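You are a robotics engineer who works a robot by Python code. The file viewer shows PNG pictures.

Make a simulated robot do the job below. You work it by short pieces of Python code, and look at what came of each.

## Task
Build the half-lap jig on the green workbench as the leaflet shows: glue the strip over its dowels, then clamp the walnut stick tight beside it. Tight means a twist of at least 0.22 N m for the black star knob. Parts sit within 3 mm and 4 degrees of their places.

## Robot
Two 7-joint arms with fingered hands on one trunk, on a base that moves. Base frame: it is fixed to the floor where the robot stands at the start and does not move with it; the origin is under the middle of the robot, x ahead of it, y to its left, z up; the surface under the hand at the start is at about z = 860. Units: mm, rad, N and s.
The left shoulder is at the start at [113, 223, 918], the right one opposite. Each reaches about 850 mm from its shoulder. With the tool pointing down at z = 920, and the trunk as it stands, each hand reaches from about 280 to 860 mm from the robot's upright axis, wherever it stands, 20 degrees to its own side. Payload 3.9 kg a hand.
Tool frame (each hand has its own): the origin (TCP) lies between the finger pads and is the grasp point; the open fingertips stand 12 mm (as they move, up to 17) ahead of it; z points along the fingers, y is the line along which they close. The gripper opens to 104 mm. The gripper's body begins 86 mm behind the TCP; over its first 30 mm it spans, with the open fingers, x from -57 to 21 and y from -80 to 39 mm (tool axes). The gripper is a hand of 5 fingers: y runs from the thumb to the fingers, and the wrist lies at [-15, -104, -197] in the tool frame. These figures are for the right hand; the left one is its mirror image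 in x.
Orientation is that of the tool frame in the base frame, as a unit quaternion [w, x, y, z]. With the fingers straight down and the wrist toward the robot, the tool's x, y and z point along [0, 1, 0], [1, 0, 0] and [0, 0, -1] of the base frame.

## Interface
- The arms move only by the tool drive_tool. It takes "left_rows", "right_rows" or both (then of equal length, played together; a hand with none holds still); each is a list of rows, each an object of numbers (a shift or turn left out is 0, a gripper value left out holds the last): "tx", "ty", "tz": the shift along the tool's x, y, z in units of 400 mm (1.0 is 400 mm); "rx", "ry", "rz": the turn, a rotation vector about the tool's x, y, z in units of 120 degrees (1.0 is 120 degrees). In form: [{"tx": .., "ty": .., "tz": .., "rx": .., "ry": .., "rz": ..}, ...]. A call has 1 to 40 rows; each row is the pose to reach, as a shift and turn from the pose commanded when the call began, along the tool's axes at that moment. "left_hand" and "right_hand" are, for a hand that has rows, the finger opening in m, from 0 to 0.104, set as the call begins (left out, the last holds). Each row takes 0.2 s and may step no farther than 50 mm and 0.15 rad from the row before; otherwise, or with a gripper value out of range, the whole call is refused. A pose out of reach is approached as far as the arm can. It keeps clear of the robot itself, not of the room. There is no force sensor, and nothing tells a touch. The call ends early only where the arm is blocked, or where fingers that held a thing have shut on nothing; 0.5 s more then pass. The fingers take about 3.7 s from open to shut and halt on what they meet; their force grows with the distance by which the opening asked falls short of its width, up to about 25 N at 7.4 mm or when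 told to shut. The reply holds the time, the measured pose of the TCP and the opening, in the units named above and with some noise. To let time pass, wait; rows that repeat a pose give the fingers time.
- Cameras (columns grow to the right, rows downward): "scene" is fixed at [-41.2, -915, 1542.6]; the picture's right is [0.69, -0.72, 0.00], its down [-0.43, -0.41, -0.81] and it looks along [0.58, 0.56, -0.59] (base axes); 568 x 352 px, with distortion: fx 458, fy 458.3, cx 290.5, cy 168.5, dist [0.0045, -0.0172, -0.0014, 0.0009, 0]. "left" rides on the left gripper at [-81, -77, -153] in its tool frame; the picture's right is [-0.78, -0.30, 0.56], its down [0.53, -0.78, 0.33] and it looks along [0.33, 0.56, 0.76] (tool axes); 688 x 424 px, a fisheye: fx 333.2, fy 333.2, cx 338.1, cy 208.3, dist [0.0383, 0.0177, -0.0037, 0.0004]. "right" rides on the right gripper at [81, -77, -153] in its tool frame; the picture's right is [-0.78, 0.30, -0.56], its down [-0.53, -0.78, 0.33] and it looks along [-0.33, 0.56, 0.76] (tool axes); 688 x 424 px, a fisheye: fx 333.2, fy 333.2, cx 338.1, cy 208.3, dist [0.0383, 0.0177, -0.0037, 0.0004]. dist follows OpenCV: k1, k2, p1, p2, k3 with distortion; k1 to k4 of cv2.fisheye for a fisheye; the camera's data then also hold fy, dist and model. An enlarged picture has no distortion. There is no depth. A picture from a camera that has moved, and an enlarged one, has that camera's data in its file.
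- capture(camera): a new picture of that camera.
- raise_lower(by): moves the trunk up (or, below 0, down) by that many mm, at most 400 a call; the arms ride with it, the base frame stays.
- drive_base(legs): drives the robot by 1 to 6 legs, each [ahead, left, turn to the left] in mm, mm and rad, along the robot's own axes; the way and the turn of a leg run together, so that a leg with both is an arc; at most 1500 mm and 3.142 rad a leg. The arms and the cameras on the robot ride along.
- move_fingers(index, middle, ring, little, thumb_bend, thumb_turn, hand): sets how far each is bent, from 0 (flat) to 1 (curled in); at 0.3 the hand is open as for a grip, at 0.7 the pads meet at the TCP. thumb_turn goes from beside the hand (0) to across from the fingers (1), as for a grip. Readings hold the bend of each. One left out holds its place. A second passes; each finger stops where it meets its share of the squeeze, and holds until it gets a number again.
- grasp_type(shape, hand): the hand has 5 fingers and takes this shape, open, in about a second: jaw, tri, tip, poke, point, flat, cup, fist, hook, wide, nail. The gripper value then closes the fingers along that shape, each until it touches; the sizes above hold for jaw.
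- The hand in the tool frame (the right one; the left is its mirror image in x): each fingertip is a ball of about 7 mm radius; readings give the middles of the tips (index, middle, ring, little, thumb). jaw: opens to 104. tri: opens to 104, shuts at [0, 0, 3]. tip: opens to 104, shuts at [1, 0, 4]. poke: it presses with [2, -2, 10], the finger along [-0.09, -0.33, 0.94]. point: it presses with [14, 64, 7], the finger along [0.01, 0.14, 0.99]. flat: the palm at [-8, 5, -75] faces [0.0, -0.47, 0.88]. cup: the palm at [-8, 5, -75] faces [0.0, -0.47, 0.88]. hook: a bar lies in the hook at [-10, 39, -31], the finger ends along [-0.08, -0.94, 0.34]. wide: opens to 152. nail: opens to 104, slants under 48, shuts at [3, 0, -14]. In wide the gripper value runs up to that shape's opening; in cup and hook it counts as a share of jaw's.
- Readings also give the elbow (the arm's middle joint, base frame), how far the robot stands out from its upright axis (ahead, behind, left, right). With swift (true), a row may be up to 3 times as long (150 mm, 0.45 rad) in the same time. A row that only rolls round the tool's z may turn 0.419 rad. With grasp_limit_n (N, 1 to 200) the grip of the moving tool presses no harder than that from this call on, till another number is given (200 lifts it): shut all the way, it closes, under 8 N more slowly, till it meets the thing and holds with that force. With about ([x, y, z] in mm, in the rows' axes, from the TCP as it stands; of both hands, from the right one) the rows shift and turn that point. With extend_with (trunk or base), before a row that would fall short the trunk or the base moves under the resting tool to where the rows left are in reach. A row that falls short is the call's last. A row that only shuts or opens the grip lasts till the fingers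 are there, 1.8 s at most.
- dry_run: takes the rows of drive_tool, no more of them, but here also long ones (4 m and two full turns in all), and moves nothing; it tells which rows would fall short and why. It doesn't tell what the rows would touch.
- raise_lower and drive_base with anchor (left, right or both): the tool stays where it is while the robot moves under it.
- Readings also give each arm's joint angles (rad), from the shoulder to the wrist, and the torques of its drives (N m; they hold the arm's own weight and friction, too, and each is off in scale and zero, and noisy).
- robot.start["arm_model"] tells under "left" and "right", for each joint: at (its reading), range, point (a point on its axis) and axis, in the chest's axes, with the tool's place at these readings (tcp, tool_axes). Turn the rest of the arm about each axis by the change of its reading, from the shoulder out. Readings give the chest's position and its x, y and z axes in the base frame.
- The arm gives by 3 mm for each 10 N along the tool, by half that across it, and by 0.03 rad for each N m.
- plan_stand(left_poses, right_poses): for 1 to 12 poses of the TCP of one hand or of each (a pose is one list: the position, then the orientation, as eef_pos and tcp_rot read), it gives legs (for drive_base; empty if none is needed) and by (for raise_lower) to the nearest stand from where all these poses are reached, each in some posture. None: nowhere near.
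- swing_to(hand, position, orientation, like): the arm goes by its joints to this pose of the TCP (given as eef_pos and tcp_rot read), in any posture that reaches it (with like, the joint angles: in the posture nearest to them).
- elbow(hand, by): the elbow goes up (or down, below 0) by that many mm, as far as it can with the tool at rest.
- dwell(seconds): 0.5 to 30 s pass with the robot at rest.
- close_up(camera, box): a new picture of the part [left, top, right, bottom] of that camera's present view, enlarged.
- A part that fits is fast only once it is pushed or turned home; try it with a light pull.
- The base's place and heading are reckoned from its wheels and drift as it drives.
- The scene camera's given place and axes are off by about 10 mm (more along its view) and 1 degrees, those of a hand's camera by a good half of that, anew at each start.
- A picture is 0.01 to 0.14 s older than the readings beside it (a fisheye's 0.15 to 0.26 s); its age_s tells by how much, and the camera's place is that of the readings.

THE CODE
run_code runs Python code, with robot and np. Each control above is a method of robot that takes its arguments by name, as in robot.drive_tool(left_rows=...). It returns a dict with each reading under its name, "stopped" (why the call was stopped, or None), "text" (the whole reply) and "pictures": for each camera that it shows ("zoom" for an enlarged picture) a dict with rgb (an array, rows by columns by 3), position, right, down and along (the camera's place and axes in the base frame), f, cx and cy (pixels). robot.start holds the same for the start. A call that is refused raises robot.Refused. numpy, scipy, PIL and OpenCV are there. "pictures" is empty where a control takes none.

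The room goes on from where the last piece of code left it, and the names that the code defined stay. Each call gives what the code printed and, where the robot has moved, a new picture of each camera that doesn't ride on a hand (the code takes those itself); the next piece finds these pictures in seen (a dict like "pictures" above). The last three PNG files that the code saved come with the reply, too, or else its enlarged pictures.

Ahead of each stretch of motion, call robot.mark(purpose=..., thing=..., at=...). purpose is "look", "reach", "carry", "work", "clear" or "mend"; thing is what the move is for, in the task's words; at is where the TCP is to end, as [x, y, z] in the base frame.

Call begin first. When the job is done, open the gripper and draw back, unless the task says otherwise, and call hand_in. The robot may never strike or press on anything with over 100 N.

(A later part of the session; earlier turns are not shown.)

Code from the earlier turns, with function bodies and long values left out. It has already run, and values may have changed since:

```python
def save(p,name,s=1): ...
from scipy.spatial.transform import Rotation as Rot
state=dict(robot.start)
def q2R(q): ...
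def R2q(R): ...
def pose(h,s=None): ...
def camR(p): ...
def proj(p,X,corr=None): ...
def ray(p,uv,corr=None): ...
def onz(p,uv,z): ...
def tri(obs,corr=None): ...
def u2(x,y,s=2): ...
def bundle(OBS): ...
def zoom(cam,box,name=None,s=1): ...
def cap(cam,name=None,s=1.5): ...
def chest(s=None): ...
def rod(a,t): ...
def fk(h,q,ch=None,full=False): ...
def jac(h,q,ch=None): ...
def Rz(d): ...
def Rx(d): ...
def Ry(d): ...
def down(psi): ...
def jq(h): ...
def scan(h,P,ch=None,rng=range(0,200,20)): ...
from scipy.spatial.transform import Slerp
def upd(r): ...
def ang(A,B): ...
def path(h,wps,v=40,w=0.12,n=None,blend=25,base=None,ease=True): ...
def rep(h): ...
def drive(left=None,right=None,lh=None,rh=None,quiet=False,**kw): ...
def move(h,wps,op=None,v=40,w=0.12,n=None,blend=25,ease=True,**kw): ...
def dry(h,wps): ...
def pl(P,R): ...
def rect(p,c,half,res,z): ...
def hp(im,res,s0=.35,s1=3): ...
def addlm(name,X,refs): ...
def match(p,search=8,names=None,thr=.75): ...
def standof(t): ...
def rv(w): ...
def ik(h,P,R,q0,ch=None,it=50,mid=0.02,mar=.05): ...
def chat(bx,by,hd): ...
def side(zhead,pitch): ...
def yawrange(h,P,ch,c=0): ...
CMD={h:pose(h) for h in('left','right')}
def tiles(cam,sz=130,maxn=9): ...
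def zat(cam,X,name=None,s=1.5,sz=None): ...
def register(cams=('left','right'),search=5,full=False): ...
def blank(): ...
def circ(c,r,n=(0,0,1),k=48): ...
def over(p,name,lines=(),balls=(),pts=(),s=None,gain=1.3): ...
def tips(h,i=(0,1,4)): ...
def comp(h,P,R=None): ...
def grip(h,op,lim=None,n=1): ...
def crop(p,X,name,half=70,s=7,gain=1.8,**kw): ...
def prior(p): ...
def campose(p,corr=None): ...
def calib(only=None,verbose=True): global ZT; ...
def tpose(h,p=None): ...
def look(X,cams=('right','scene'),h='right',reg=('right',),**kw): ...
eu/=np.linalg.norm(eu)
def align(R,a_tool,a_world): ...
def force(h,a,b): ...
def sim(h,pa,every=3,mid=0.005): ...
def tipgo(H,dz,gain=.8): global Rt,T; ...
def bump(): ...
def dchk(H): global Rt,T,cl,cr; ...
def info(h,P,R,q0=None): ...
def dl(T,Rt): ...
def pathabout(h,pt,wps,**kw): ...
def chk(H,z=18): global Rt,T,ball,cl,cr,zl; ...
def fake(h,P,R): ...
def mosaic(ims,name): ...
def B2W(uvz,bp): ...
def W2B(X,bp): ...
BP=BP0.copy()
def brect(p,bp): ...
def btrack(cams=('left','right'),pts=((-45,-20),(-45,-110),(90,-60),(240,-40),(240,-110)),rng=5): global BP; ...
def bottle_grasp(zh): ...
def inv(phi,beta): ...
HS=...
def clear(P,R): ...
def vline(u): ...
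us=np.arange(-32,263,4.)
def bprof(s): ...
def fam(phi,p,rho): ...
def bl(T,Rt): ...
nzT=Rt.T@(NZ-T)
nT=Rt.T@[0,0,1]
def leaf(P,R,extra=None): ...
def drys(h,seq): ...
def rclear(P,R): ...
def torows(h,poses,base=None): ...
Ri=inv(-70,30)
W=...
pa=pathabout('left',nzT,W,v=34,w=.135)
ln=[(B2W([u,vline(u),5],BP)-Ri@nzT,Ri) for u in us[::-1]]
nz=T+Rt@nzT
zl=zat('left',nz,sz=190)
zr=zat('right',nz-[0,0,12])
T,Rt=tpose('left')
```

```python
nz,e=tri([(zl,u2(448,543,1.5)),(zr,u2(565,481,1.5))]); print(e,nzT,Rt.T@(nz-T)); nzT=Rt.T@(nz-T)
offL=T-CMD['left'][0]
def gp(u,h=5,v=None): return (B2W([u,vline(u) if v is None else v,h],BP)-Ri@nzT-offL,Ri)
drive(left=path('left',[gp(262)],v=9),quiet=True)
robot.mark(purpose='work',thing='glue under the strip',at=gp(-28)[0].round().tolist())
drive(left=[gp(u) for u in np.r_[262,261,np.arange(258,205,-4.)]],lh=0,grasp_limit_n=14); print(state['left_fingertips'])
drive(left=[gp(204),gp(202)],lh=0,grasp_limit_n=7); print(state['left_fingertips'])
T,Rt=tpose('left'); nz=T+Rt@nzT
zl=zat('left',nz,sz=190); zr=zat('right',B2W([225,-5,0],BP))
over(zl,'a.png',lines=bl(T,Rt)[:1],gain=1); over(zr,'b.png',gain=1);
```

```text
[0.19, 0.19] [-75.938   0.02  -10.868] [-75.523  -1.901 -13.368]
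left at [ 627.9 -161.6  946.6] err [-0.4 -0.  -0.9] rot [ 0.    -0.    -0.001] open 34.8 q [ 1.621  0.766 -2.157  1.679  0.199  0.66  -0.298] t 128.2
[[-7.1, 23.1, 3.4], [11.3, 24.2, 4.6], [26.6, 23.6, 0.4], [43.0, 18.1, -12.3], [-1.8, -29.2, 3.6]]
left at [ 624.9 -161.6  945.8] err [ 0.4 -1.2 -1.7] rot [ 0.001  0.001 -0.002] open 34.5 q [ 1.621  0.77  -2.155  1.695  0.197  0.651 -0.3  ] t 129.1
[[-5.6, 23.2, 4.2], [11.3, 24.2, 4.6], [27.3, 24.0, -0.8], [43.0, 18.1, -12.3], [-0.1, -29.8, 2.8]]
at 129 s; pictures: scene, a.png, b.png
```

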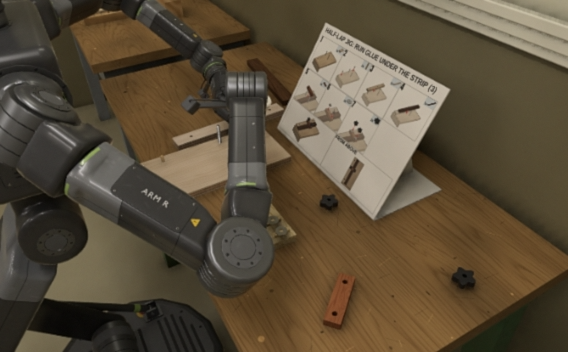

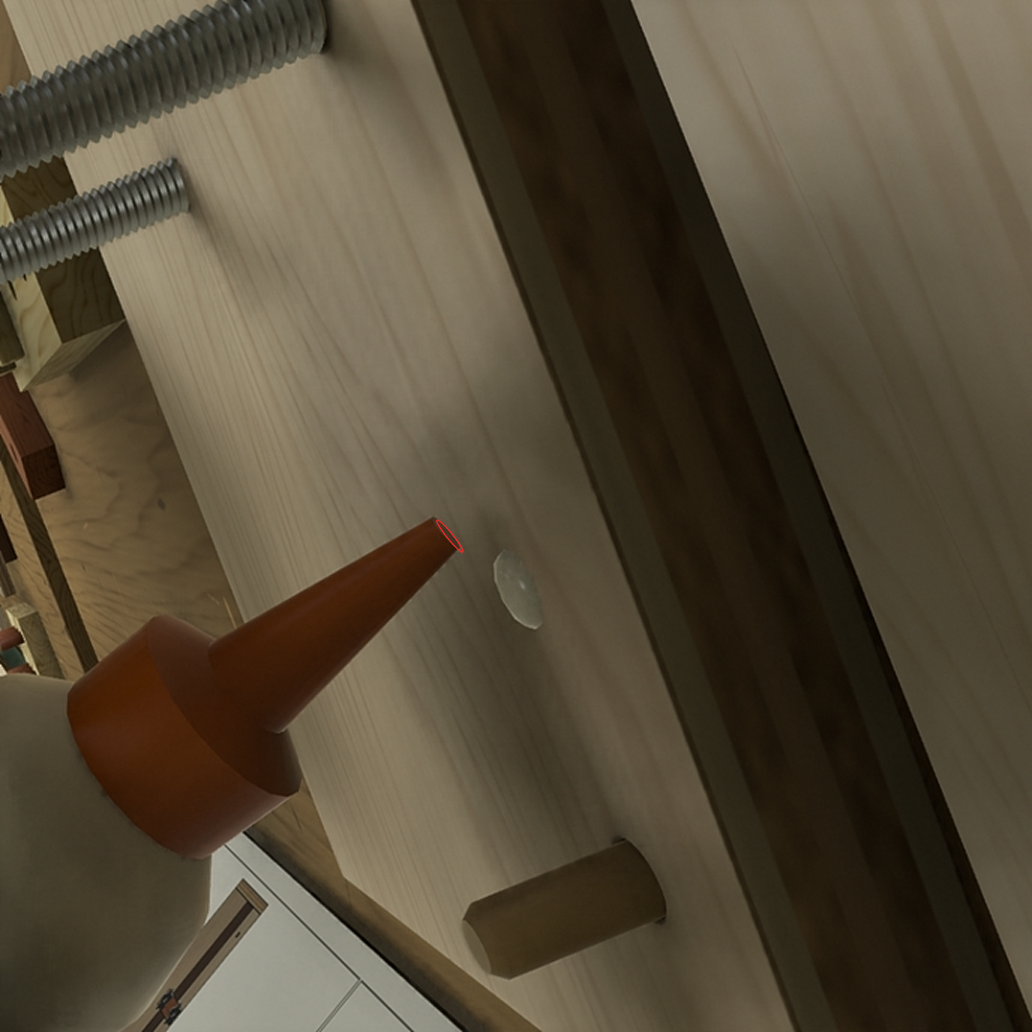

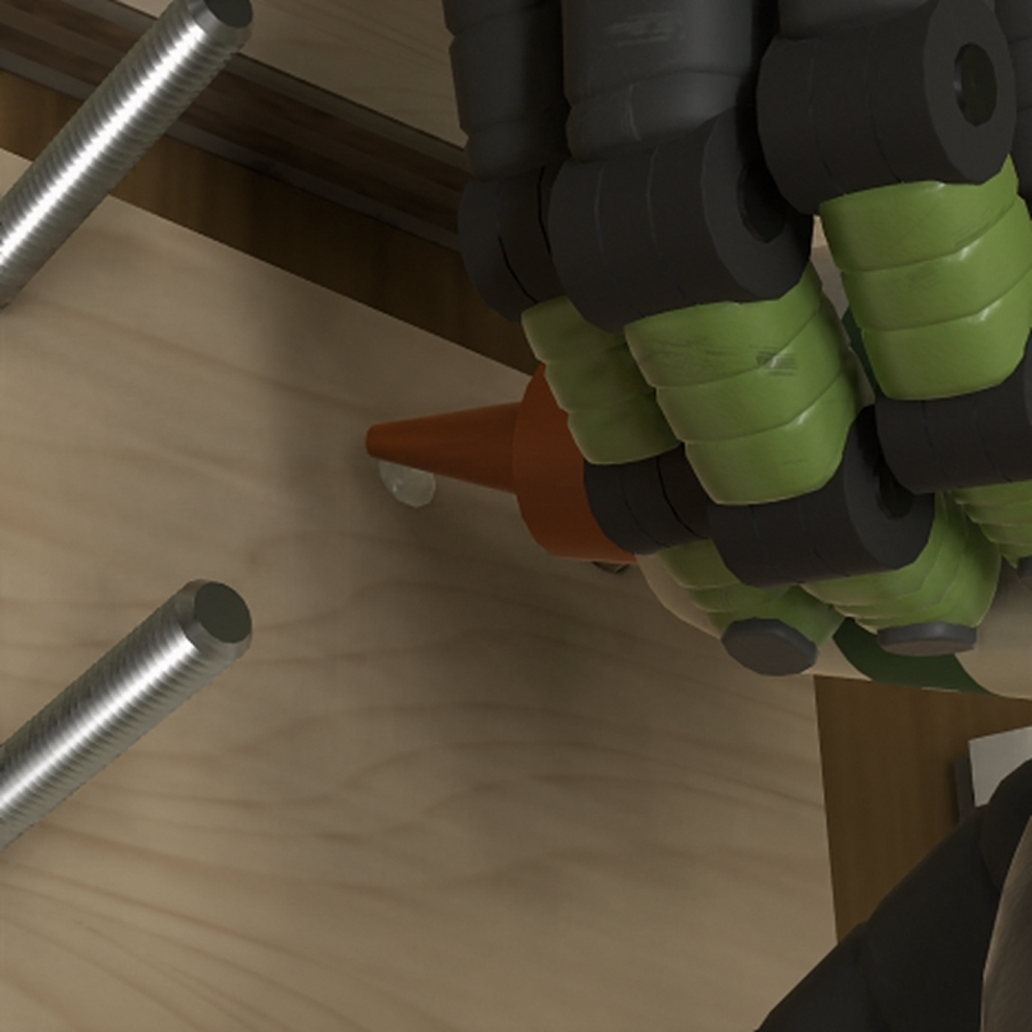

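```python
drive(left=[gp(u) for u in np.r_[205,np.arange(209,260,4.)]],lh=0,grasp_limit_n=22); print(state['left_fingertips'])
drive(left=[gp(260),gp(262)],lh=0,grasp_limit_n=7); print(state['left_fingertips'])
T,Rt=tpose('left'); nz=T+Rt@nzT
zl=zat('left',nz-eu*10,sz=190); zr=zat('right',B2W([225,-5,0],BP))
over(zl,'a.png',lines=bl(T,Rt)[:1],gain=1); over(zr,'b.png',gain=1);
```

```text
left at [ 674.8 -182.7  947.1] err [-0.4 -0.2 -0.4] rot [ 0.001  0.001 -0.002] open 31.3 q [ 1.595  0.654 -2.124  1.454  0.197  0.778 -0.239] t 132.3
[[-6.8, 23.1, 3.1], [10.5, 23.7, 3.8], [27.4, 23.1, -0.3], [43.0, 18.1, -12.3], [-0.7, -29.4, 2.8]]
left at [ 682.  -182.4  946.3] err [ 1.3 -0.6 -1.2] rot [ 0.001  0.001 -0.002] open 33.4 q [ 1.592  0.644 -2.122  1.424  0.195  0.798 -0.234] t 133.1
[[-5.3, 22.5, 4.2], [10.5, 23.7, 3.8], [27.8, 22.8, 1.0], [43.0, 18.1, -12.3], [0.2, -29.4, 3.3]]
at 133 s; pictures: scene, a.png, b.png
```

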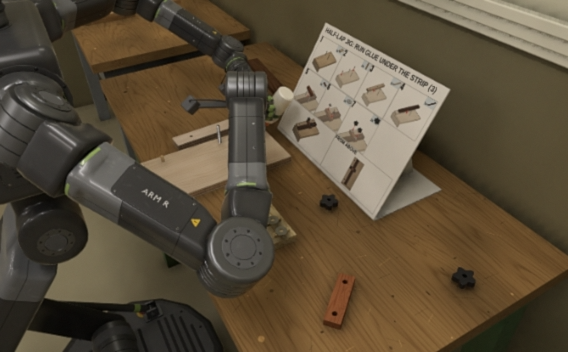

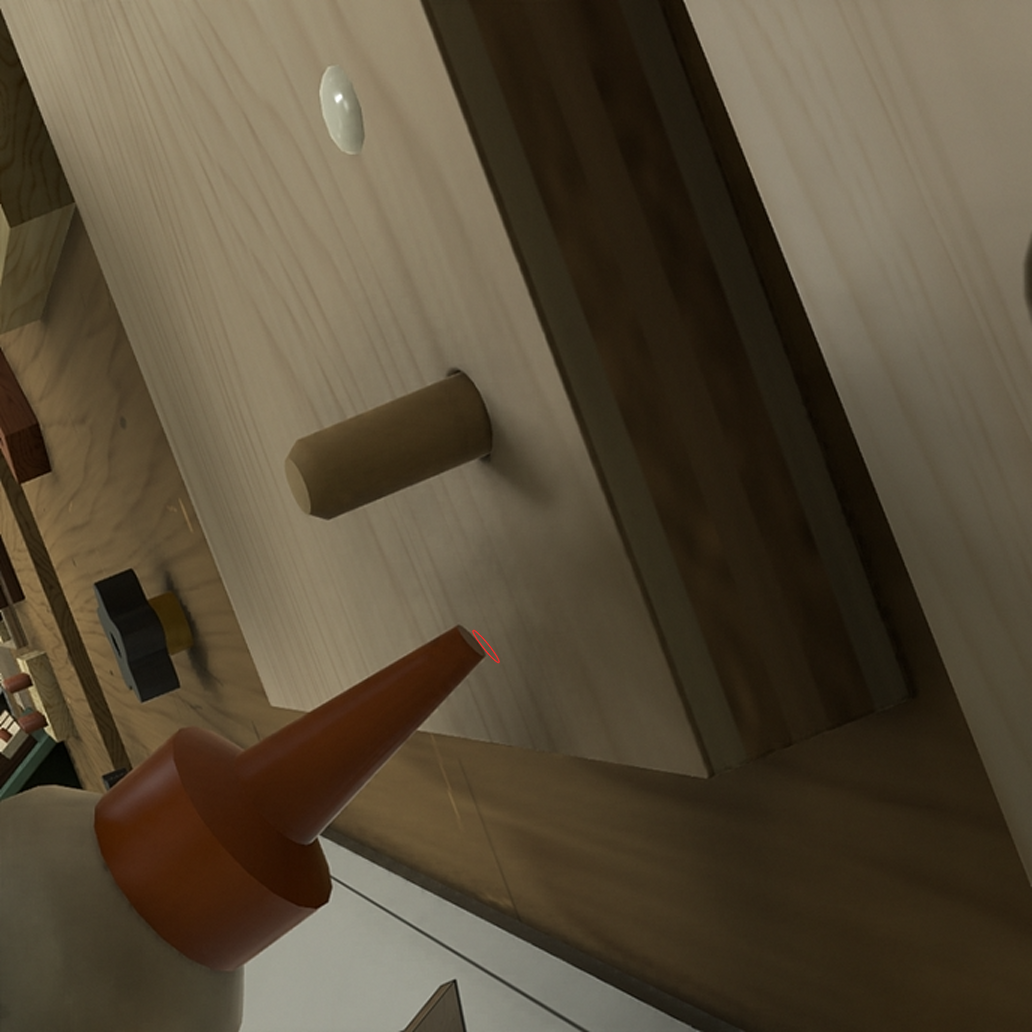

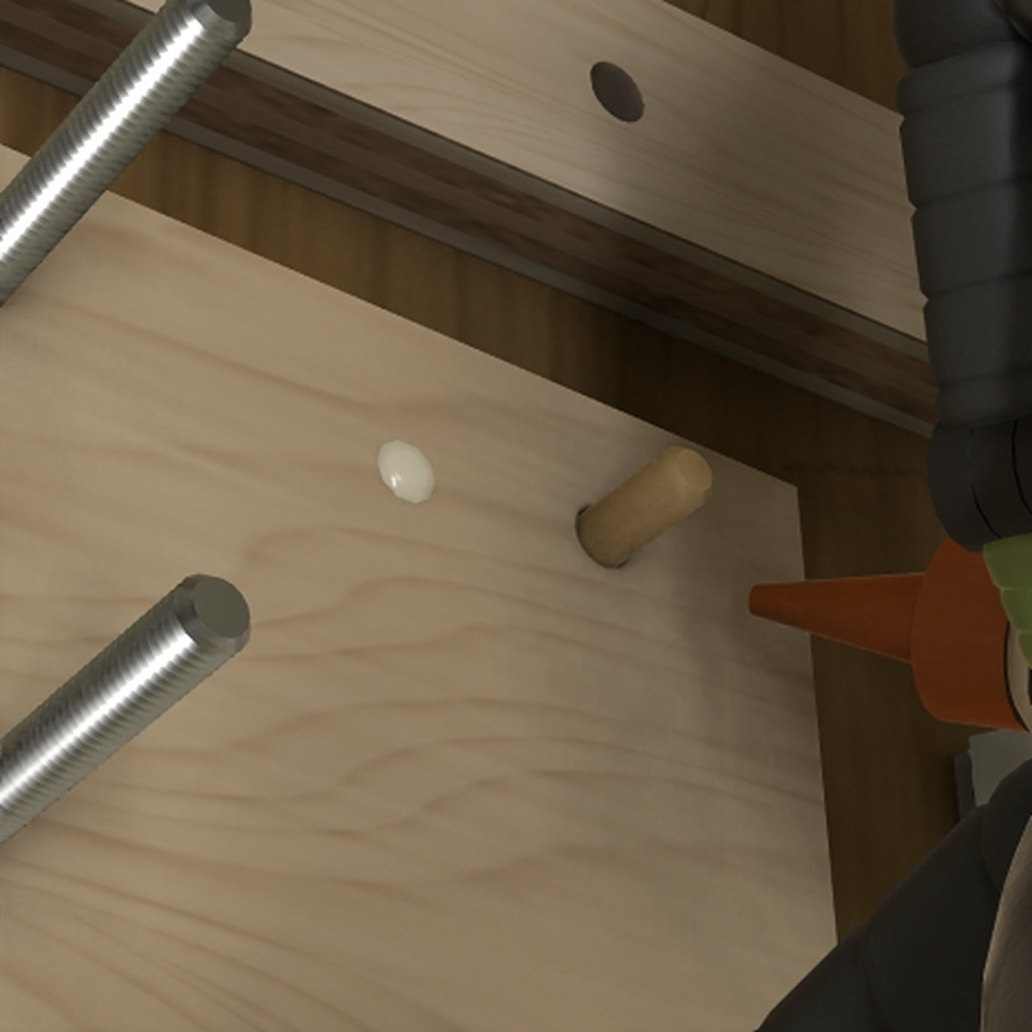

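```python
def gl(name=None,sz=150):
    T,Rt=tpose('left'); p=zat('left',T+Rt@nzT,sz=sz); return crop(p,T+Rt@nzT,name,half=170,s=1,gain=1.3)['im']
ims=[]
for k in range(3):
    drive(left=[gp(u) for u in np.linspace(262-5*k,257-5*k,9)[1:]],lh=0,grasp_limit_n=200,quiet=True); print(state['time_s'],state['left_opening'],state['left_fingertips'],state['left_bend']); ims.append(gl())
mosaic(ims,'a.png')
```

```text
135.1 31.0 [[-5.3, 22.5, 4.2], [10.5, 23.7, 3.8], [26.1, 21.9, 0.0], [43.0, 18.1, -12.3], [0.1, -28.5, 3.3]] [0.58, 0.58, 0.59, 0.63, 0.55, 1.0]
137.3 30.1 [[-6.6, 21.7, 4.3], [10.5, 23.7, 3.8], [27.5, 22.8, 1.0], [43.0, 18.1, -12.3], [0.1, -28.5, 3.3]] [0.59, 0.58, 0.58, 0.63, 0.55, 1.0]
139.1 30.2 [[-4.5, 22.1, 4.1], [10.5, 23.7, 3.8], [27.5, 22.8, 1.0], [43.0, 18.1, -12.3], [0.1, -28.5, 3.3]] [0.58, 0.58, 0.58, 0.63, 0.55, 1.0]
at 139 s; pictures: scene, a.png
```

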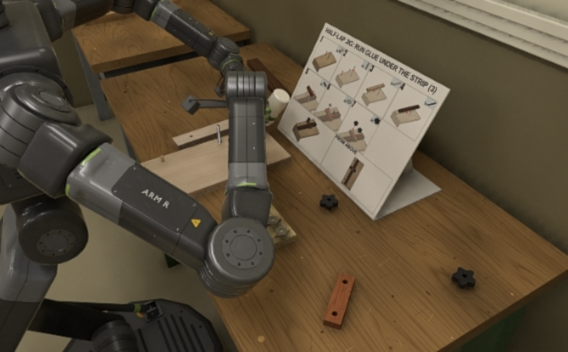

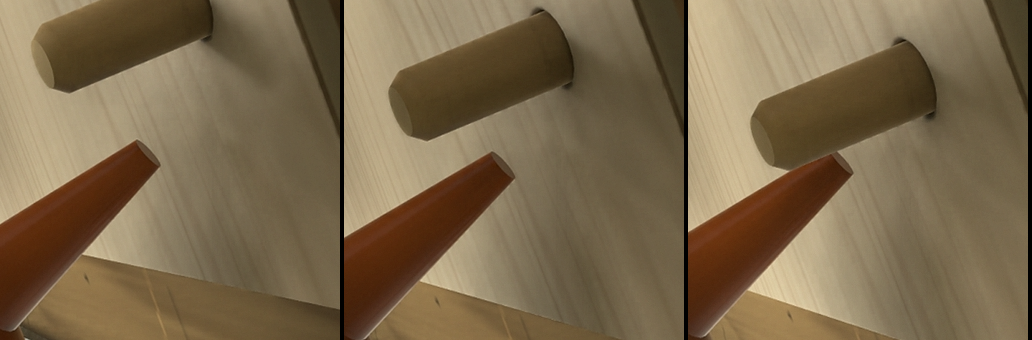

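```python
register(); T,Rt=tpose('left')
zr=zat('right',T+Rt@[5,0,0],sz=130); over(zr,'a.png',lines=bl(T,Rt),balls=tips('left',range(5)),gain=1.2)
zl=zat('left',T+Rt@[-15,0,0],sz=200); over(zl,'b.png',lines=bl(T,Rt),balls=tips('left',range(5)),gain=1.4)
zs=zat('scene',T+Rt@[35,0,0]); over(zs,'c.png',lines=bl(T,Rt),balls=tips('left',range(5)),gain=1.2);
```

```text
[0, 0, 0, 0, 0, 2, 6, 2, 2, 1, 0, 2]
('right', 139.1) 15 med 0.08 bad 0 vs tcp [-0.2  0.7 -0.6] vs cam [-0.9  0.4  1.1] [-0.2  0.6 -0.3]
at 139 s; pictures: a.png, b.png, c.png
```

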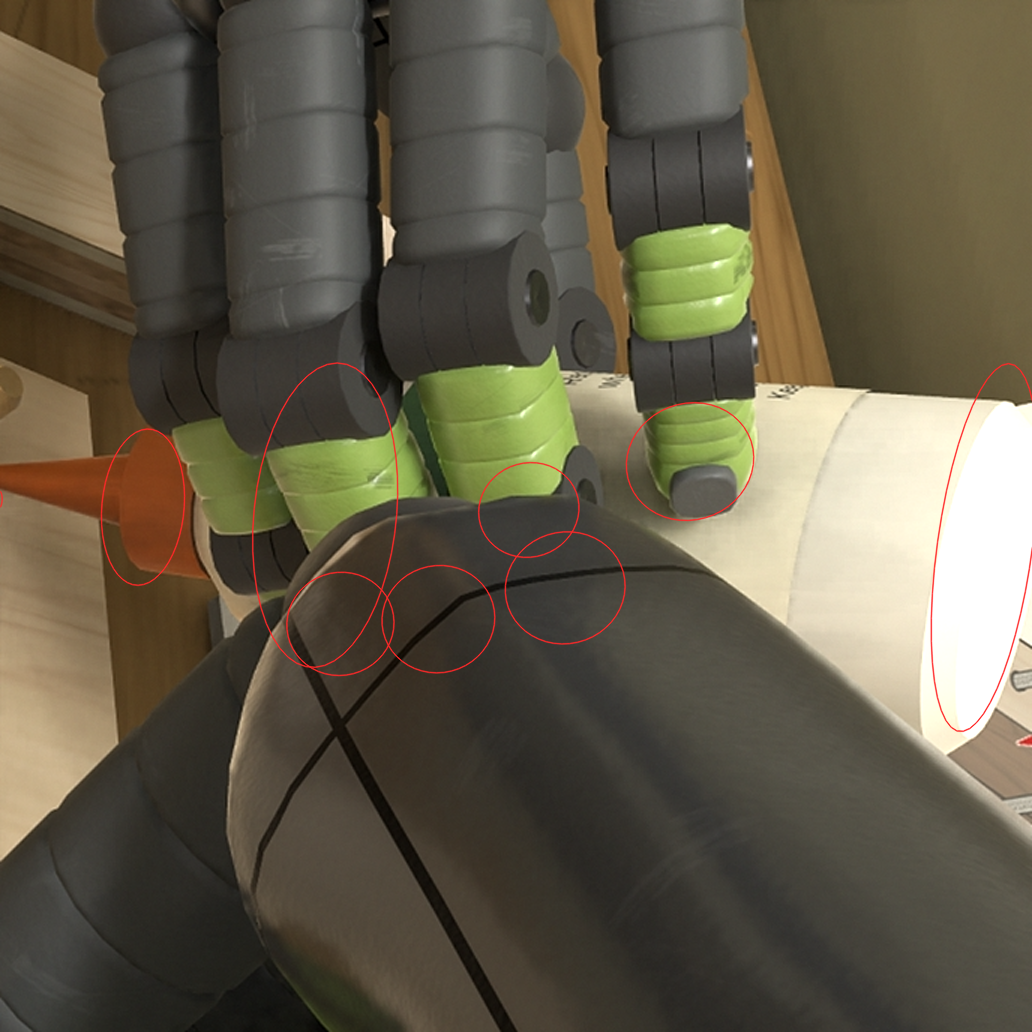

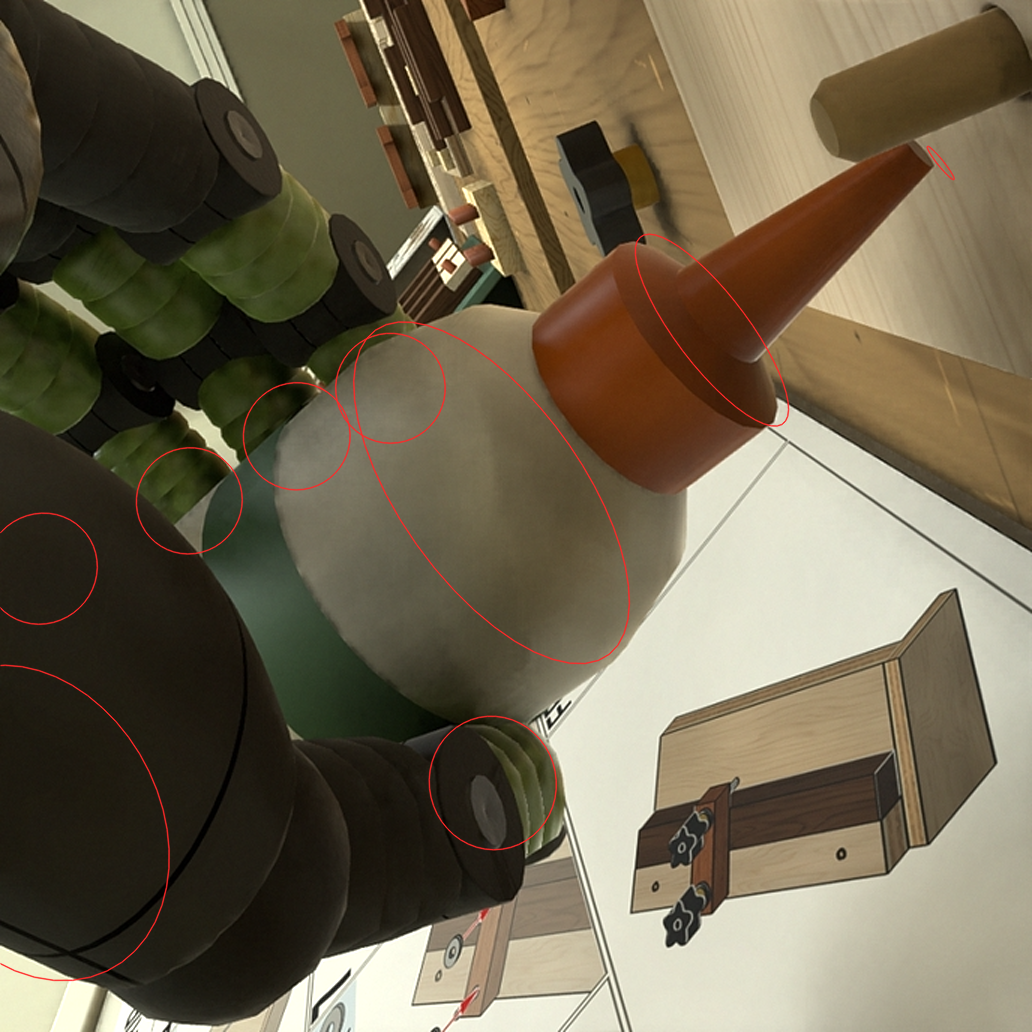

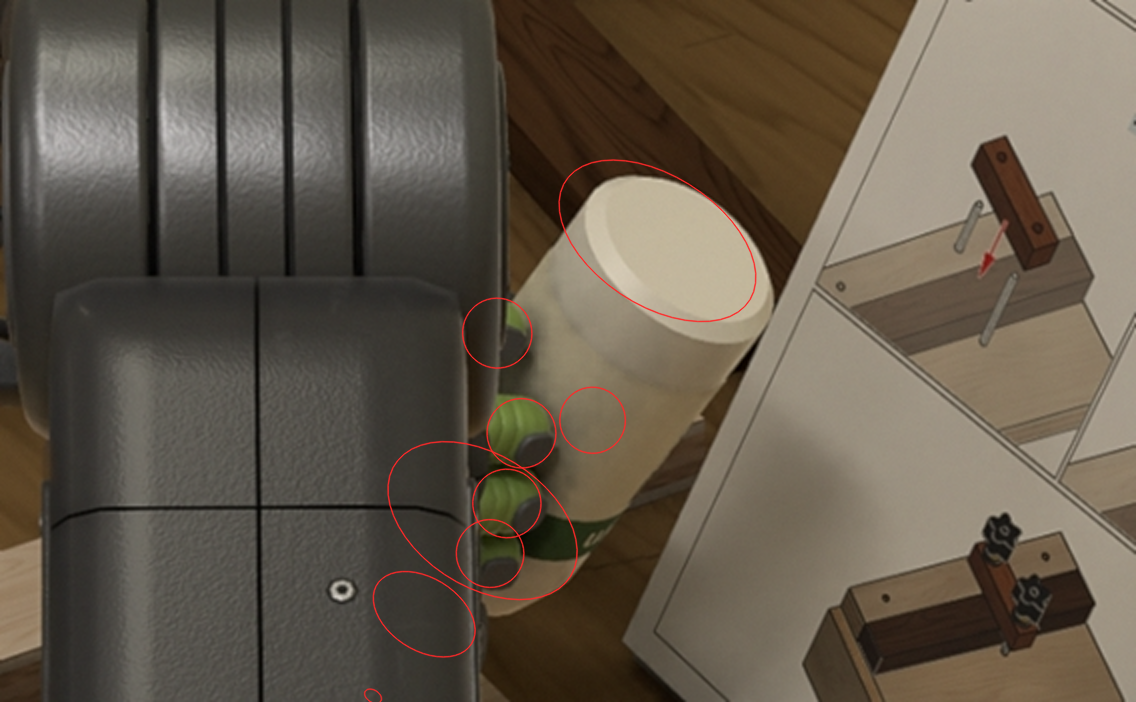

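```python
nz=T+Rt@nzT; zl=zat('left',nz,sz=130); zr=zat('right',nz,sz=80)
L=[circ(B2W([239.9,.2,0],BP),4.2),B2W([[200,21.2,0],[275,21.3,0],[275,-60,0]],BP)]
cl=crop(zl,nz,'a.png',half=240,s=2,gain=1.3,lines=L,pts=[nz]); cr=crop(zr,nz,'b.png',half=160,s=3,gain=1.3,lines=L,pts=[nz])
```

```text
at 139 s; pictures: a.png, b.png
```

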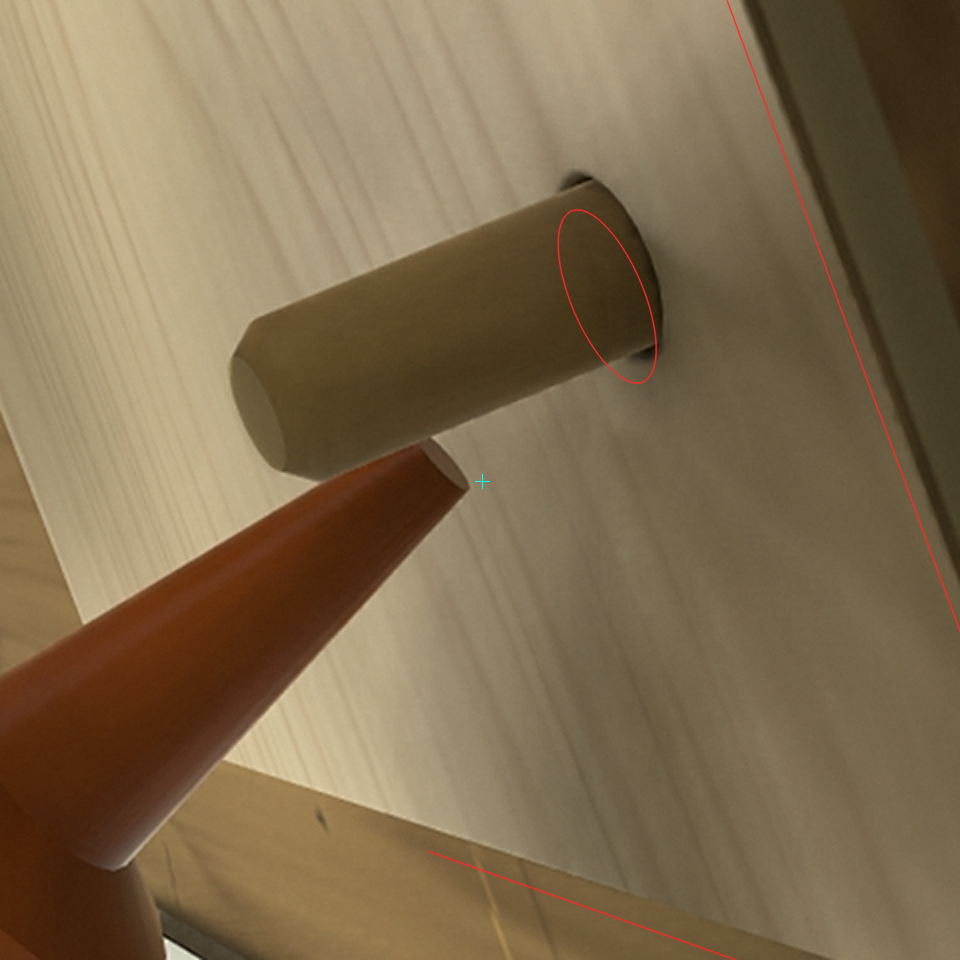

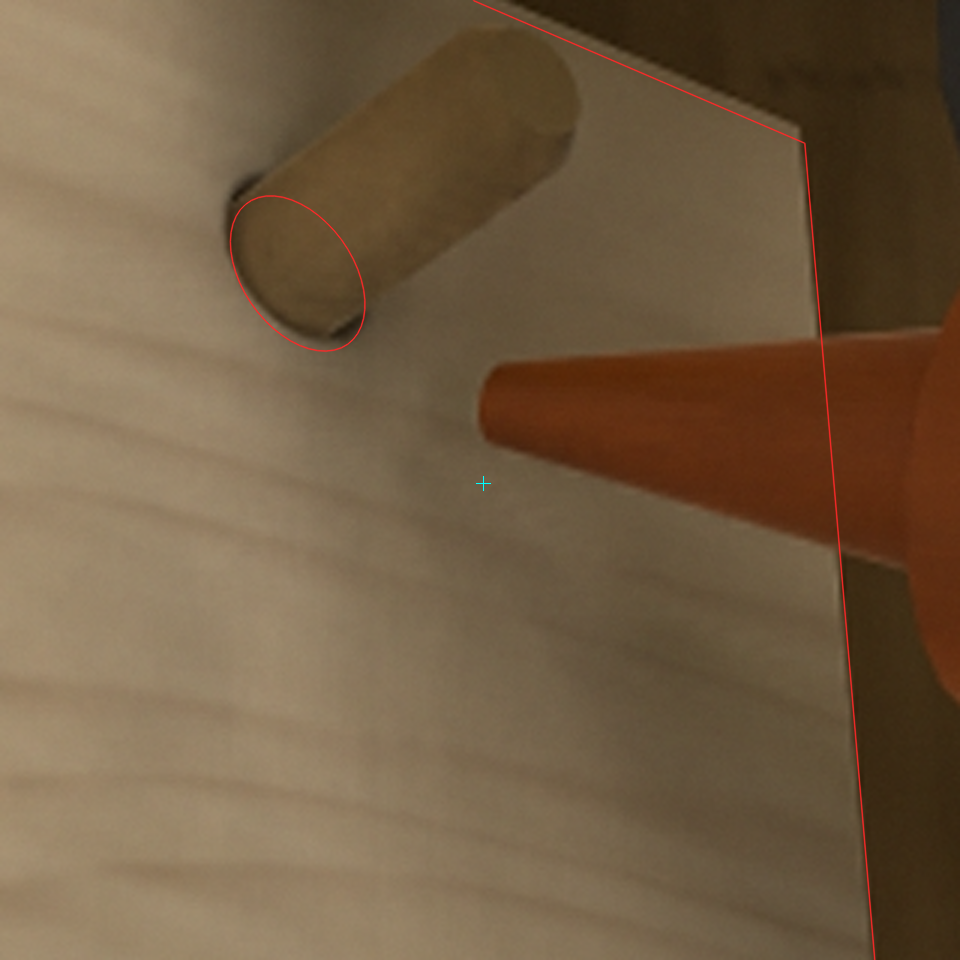

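```python
hh,e1=tri([(cl,u2(613,265,2)),(cr,u2(295,256,3))]); nn,e2=tri([(cl,u2(445,464,2)),(cr,u2(497,404,3))]); rel=W2B(nn,BP)-W2B(hh,BP)+[240,0,0]; print(rel,e1,e2,W2B(hh,BP))
nzT=Rt.T@(nn-T); print(nzT)
offL=B2W(rel,BP)-Ri@nzT-CMD['left'][0]; print(offL)
drive(left=[gp(250,5),gp(255,4),gp(259,3),gp(260,2)],lh=0,grasp_limit_n=12,quiet=True)
drive(left=[gp(u,2) for u in np.arange(257,214,-4.)])
T,Rt=tpose('left'); nz=T+Rt@nzT
zl=zat('left',nz+eu*15,sz=190); zr=zat('right',B2W([225,-5,0],BP))
over(zl,'a.png',lines=bl(T,Rt)[:1],gain=1.2); over(zr,'b.png',gain=1.2);
```

```text
[246.552  -9.887   6.85 ] [0.6, 0.6] [0.35, 0.35] [239.108   1.018  -0.104]
[-74.36   -2.252 -17.072]
[ 0.964 -1.202 -0.269]
left at [ 638.7 -169.4  943. ] err [ 0.7 -0.3  0.4] rot [ 0.    -0.    -0.001] open 32.8 q [ 1.602  0.733 -2.136  1.628  0.192  0.677 -0.283] t 142.8
at 143 s; pictures: scene, a.png, b.png
```

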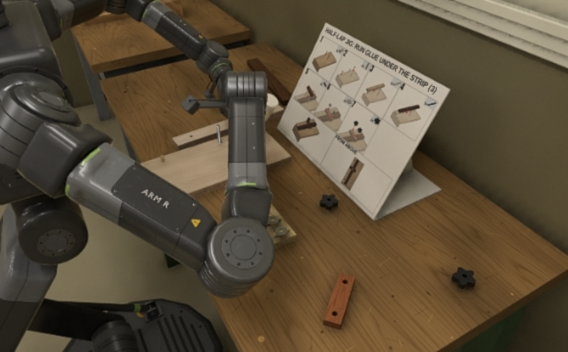

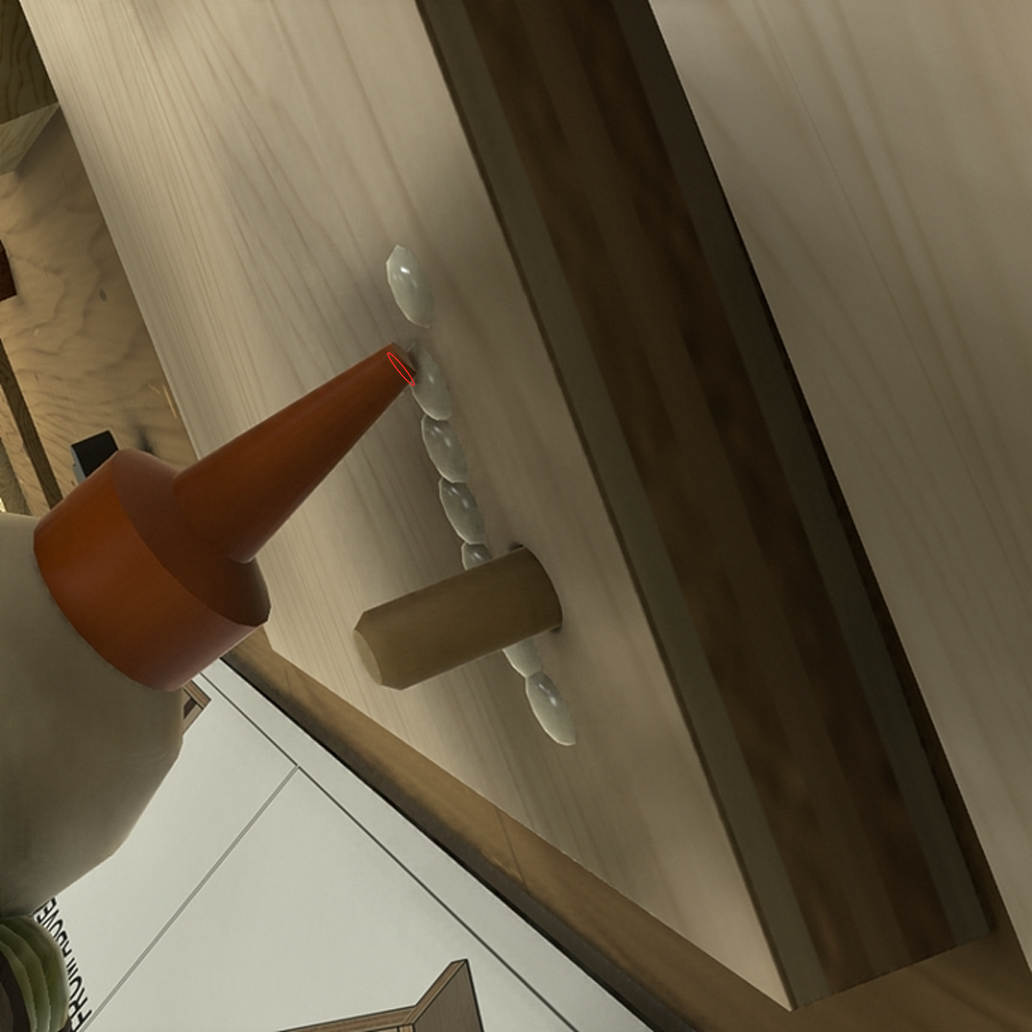

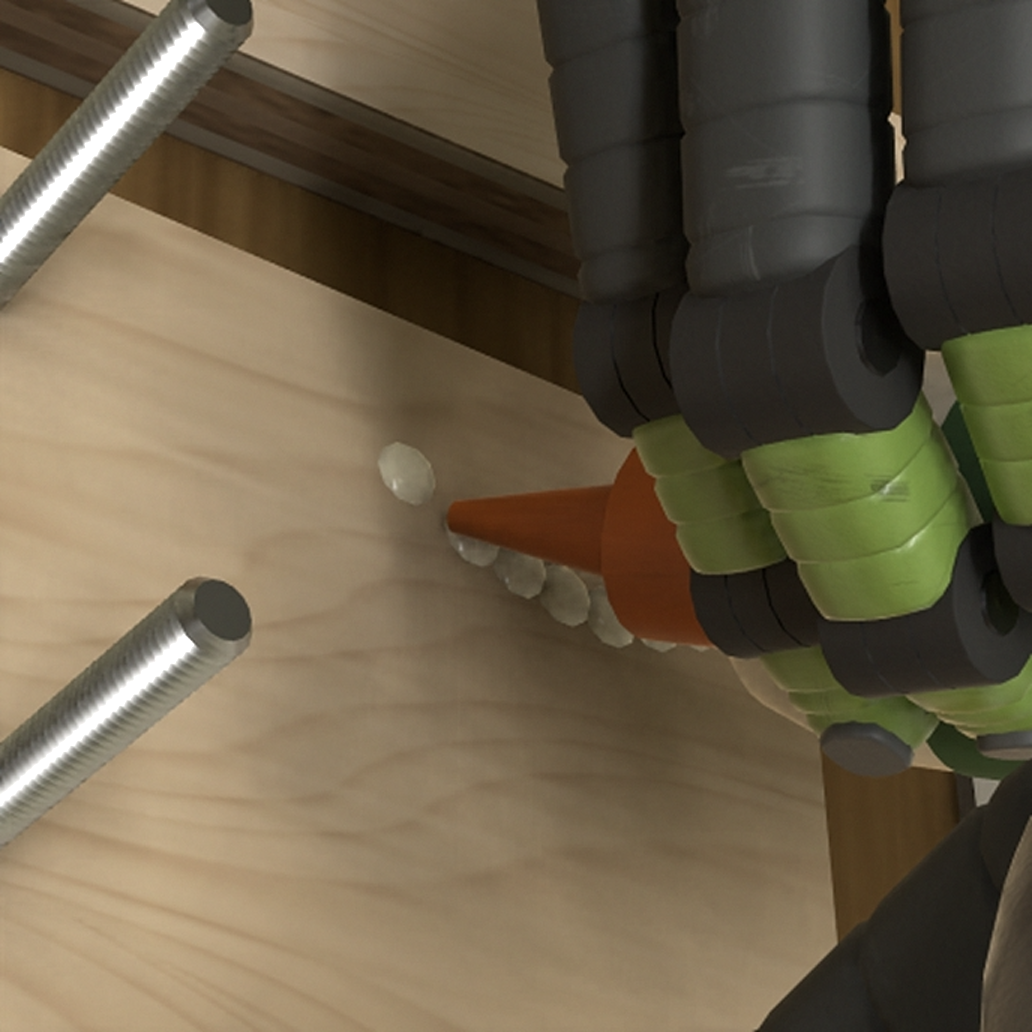

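```python
nzT=np.array([-74.5,-1.8,-17.]); nT=np.array([-np.cos(np.radians(11.3)),0,-np.sin(np.radians(11.3))])
HS[0,:3]=[-6,23,4]; HS[1,:3]=[-8,35,-10]; HS[2,:3]=[-10,44,-32]
for phi,be in[(-70,30),(-70,27),(-74,26),(-78,25),(-74,24)]:
    R=inv(phi,be); ln=[(B2W([u,vline(u),2],BP)-R@nzT,R) for u in np.arange(216,-31,-4.)]
    print(phi,be,np.min([clear(*p) for p in ln],0).round(1),round(min(rclear(*p) for p in ln)),drys('left',ln[::6]+ln[-1:]))
```

```text
-70 30 [24.2  6.3  5.3  0.1  4.8 45.1  5.2 41.3 10.8] 24 every row is in reach
-70 27 [17.   7.8  5.3  3.2  7.1 45.8  5.2 42.8 10.9] 28 every row is in reach
-74 26 [14.5  8.2  5.3  4.1  6.8 46.   5.2 43.2 11.9] 26 every row is in reach
-78 25 [12.1  8.7  5.3  5.2  6.7 45.6  5.2 43.7 12.8] 25 every row is in reach
-74 24 [ 9.6  9.1  5.3  6.4  8.7 46.4  5.2 44.1 12. ] 29 every row is in reach
at 143 s; pictures: scene
```

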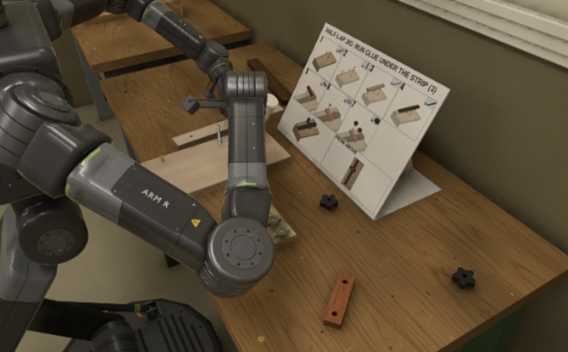

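```python
Ri0=Ri; Ri1=inv(-76,25); sl=Slerp([0,1],Rot.from_matrix([Ri0,Ri1]))
def gp(u,h=2.3,v=None,R=None):
    R=Ri if R is None else R; return (B2W([u,vline(u) if v is None else v,h],BP)-R@nzT-offL,R)
uu=np.arange(213,184,-4.); drive(left=[gp(u,R=sl(s).as_matrix()) for u,s in zip(uu,np.linspace(0,1,len(uu)+1)[1:])]); Ri=Ri1
register(); T,Rt=tpose('left'); nz=T+Rt@nzT; print(W2B(nz,BP),[W2B(t[0],BP).round(1) for t in tips('left')])
zl=zat('left',nz,sz=260); zr=zat('right',B2W([175,-30,30],BP),sz=130)
over(zl,'a.png',lines=bl(T,Rt)[:1],gain=1.2); over(zr,'b.png',gain=1.2,balls=[(T+Rt@h[:3],h[3]) for h in HS[:4]]);
```

```text
left at [ 602.6 -154.3  948.8] err [ 0.2 -0.4  2.2] rot [ 0.001  0.003 -0.002] open 32.5 q [ 1.573  0.792 -2.133  1.691  0.176  0.763 -0.4  ] t 144.7
[0, 0, 0, 0, 0, 1, 6, 2, 2, 1, 0, 1]
('right', 144.7) 13 med 0.08 bad 0 vs tcp [-0.1  0.7 -0.8] vs cam [-0.9  0.4  1. ] [ 0.   1.  -0.2]
[183.428  -3.156   3.956] [array([184.1, -49.6,  64. ]), array([185.2, -54.7,  79.1]), array([228.7, -23.4,  68.5])]
at 145 s; pictures: scene, a.png, b.png
```

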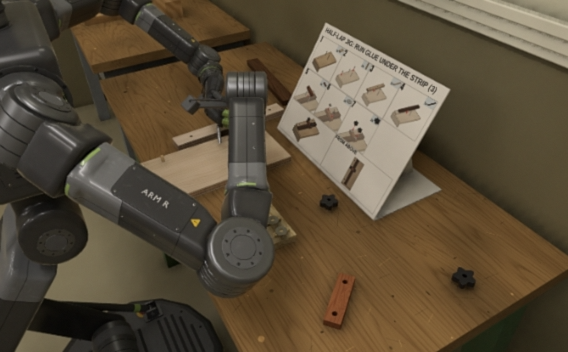

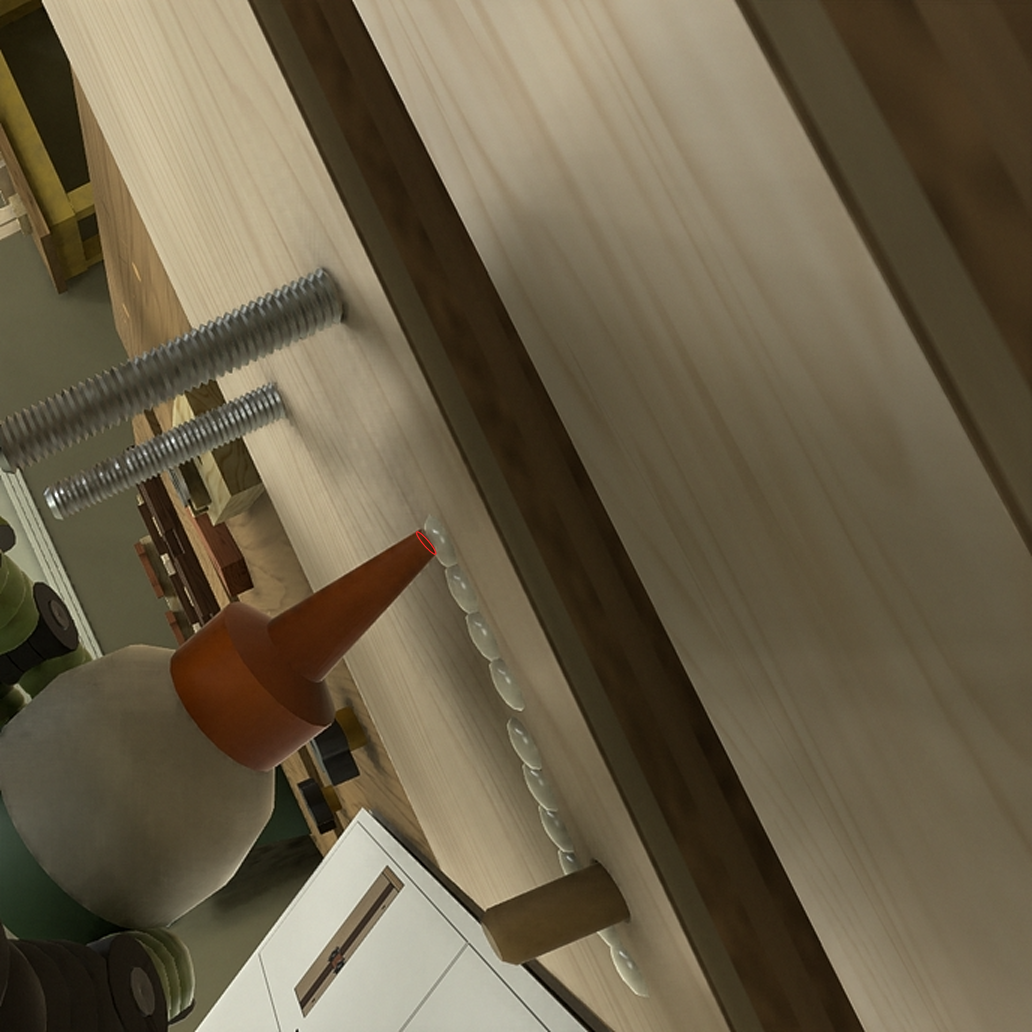

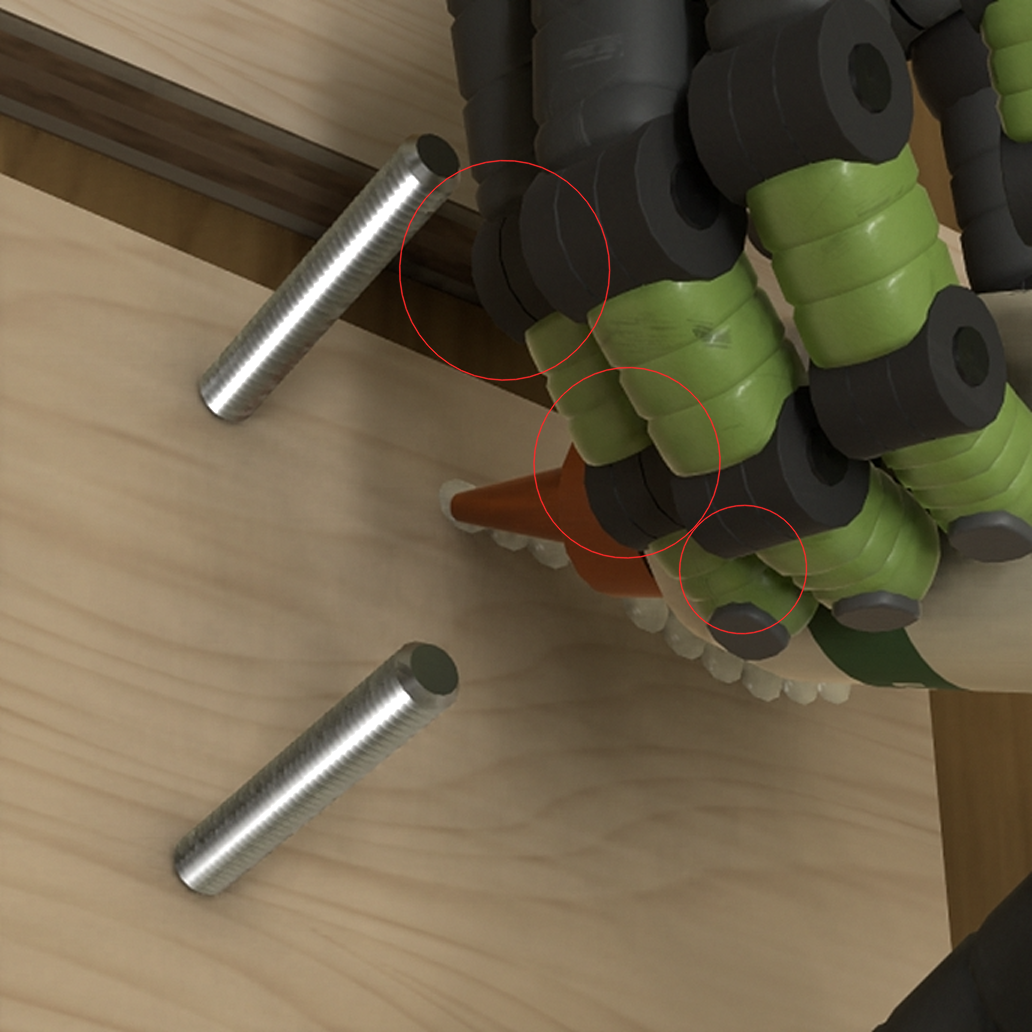

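```python
drive(left=[gp(u,2.0) for u in np.r_[182,np.arange(178,59,-5.)]])
T,Rt=tpose('left'); nz=T+Rt@nzT; print(W2B(nz,BP))
zl=zat('left',nz,sz=260); zr=zat('right',B2W([150,0,0],BP),sz=200)
over(zl,'a.png',lines=bl(T,Rt)[:1],gain=1.2,s=1); over(zr,'b.png',gain=1.2);
```

```text
left at [ 486.5 -115.3  945.1] err [-0.2  0.  -1.2] rot [0.002 0.001 0.   ] open 32.9 q [ 1.536  1.007 -2.187  2.122  0.115  0.504 -0.52 ] t 150.1
[61.788 -0.584  1.196]
at 150 s; pictures: scene, a.png, b.png
```

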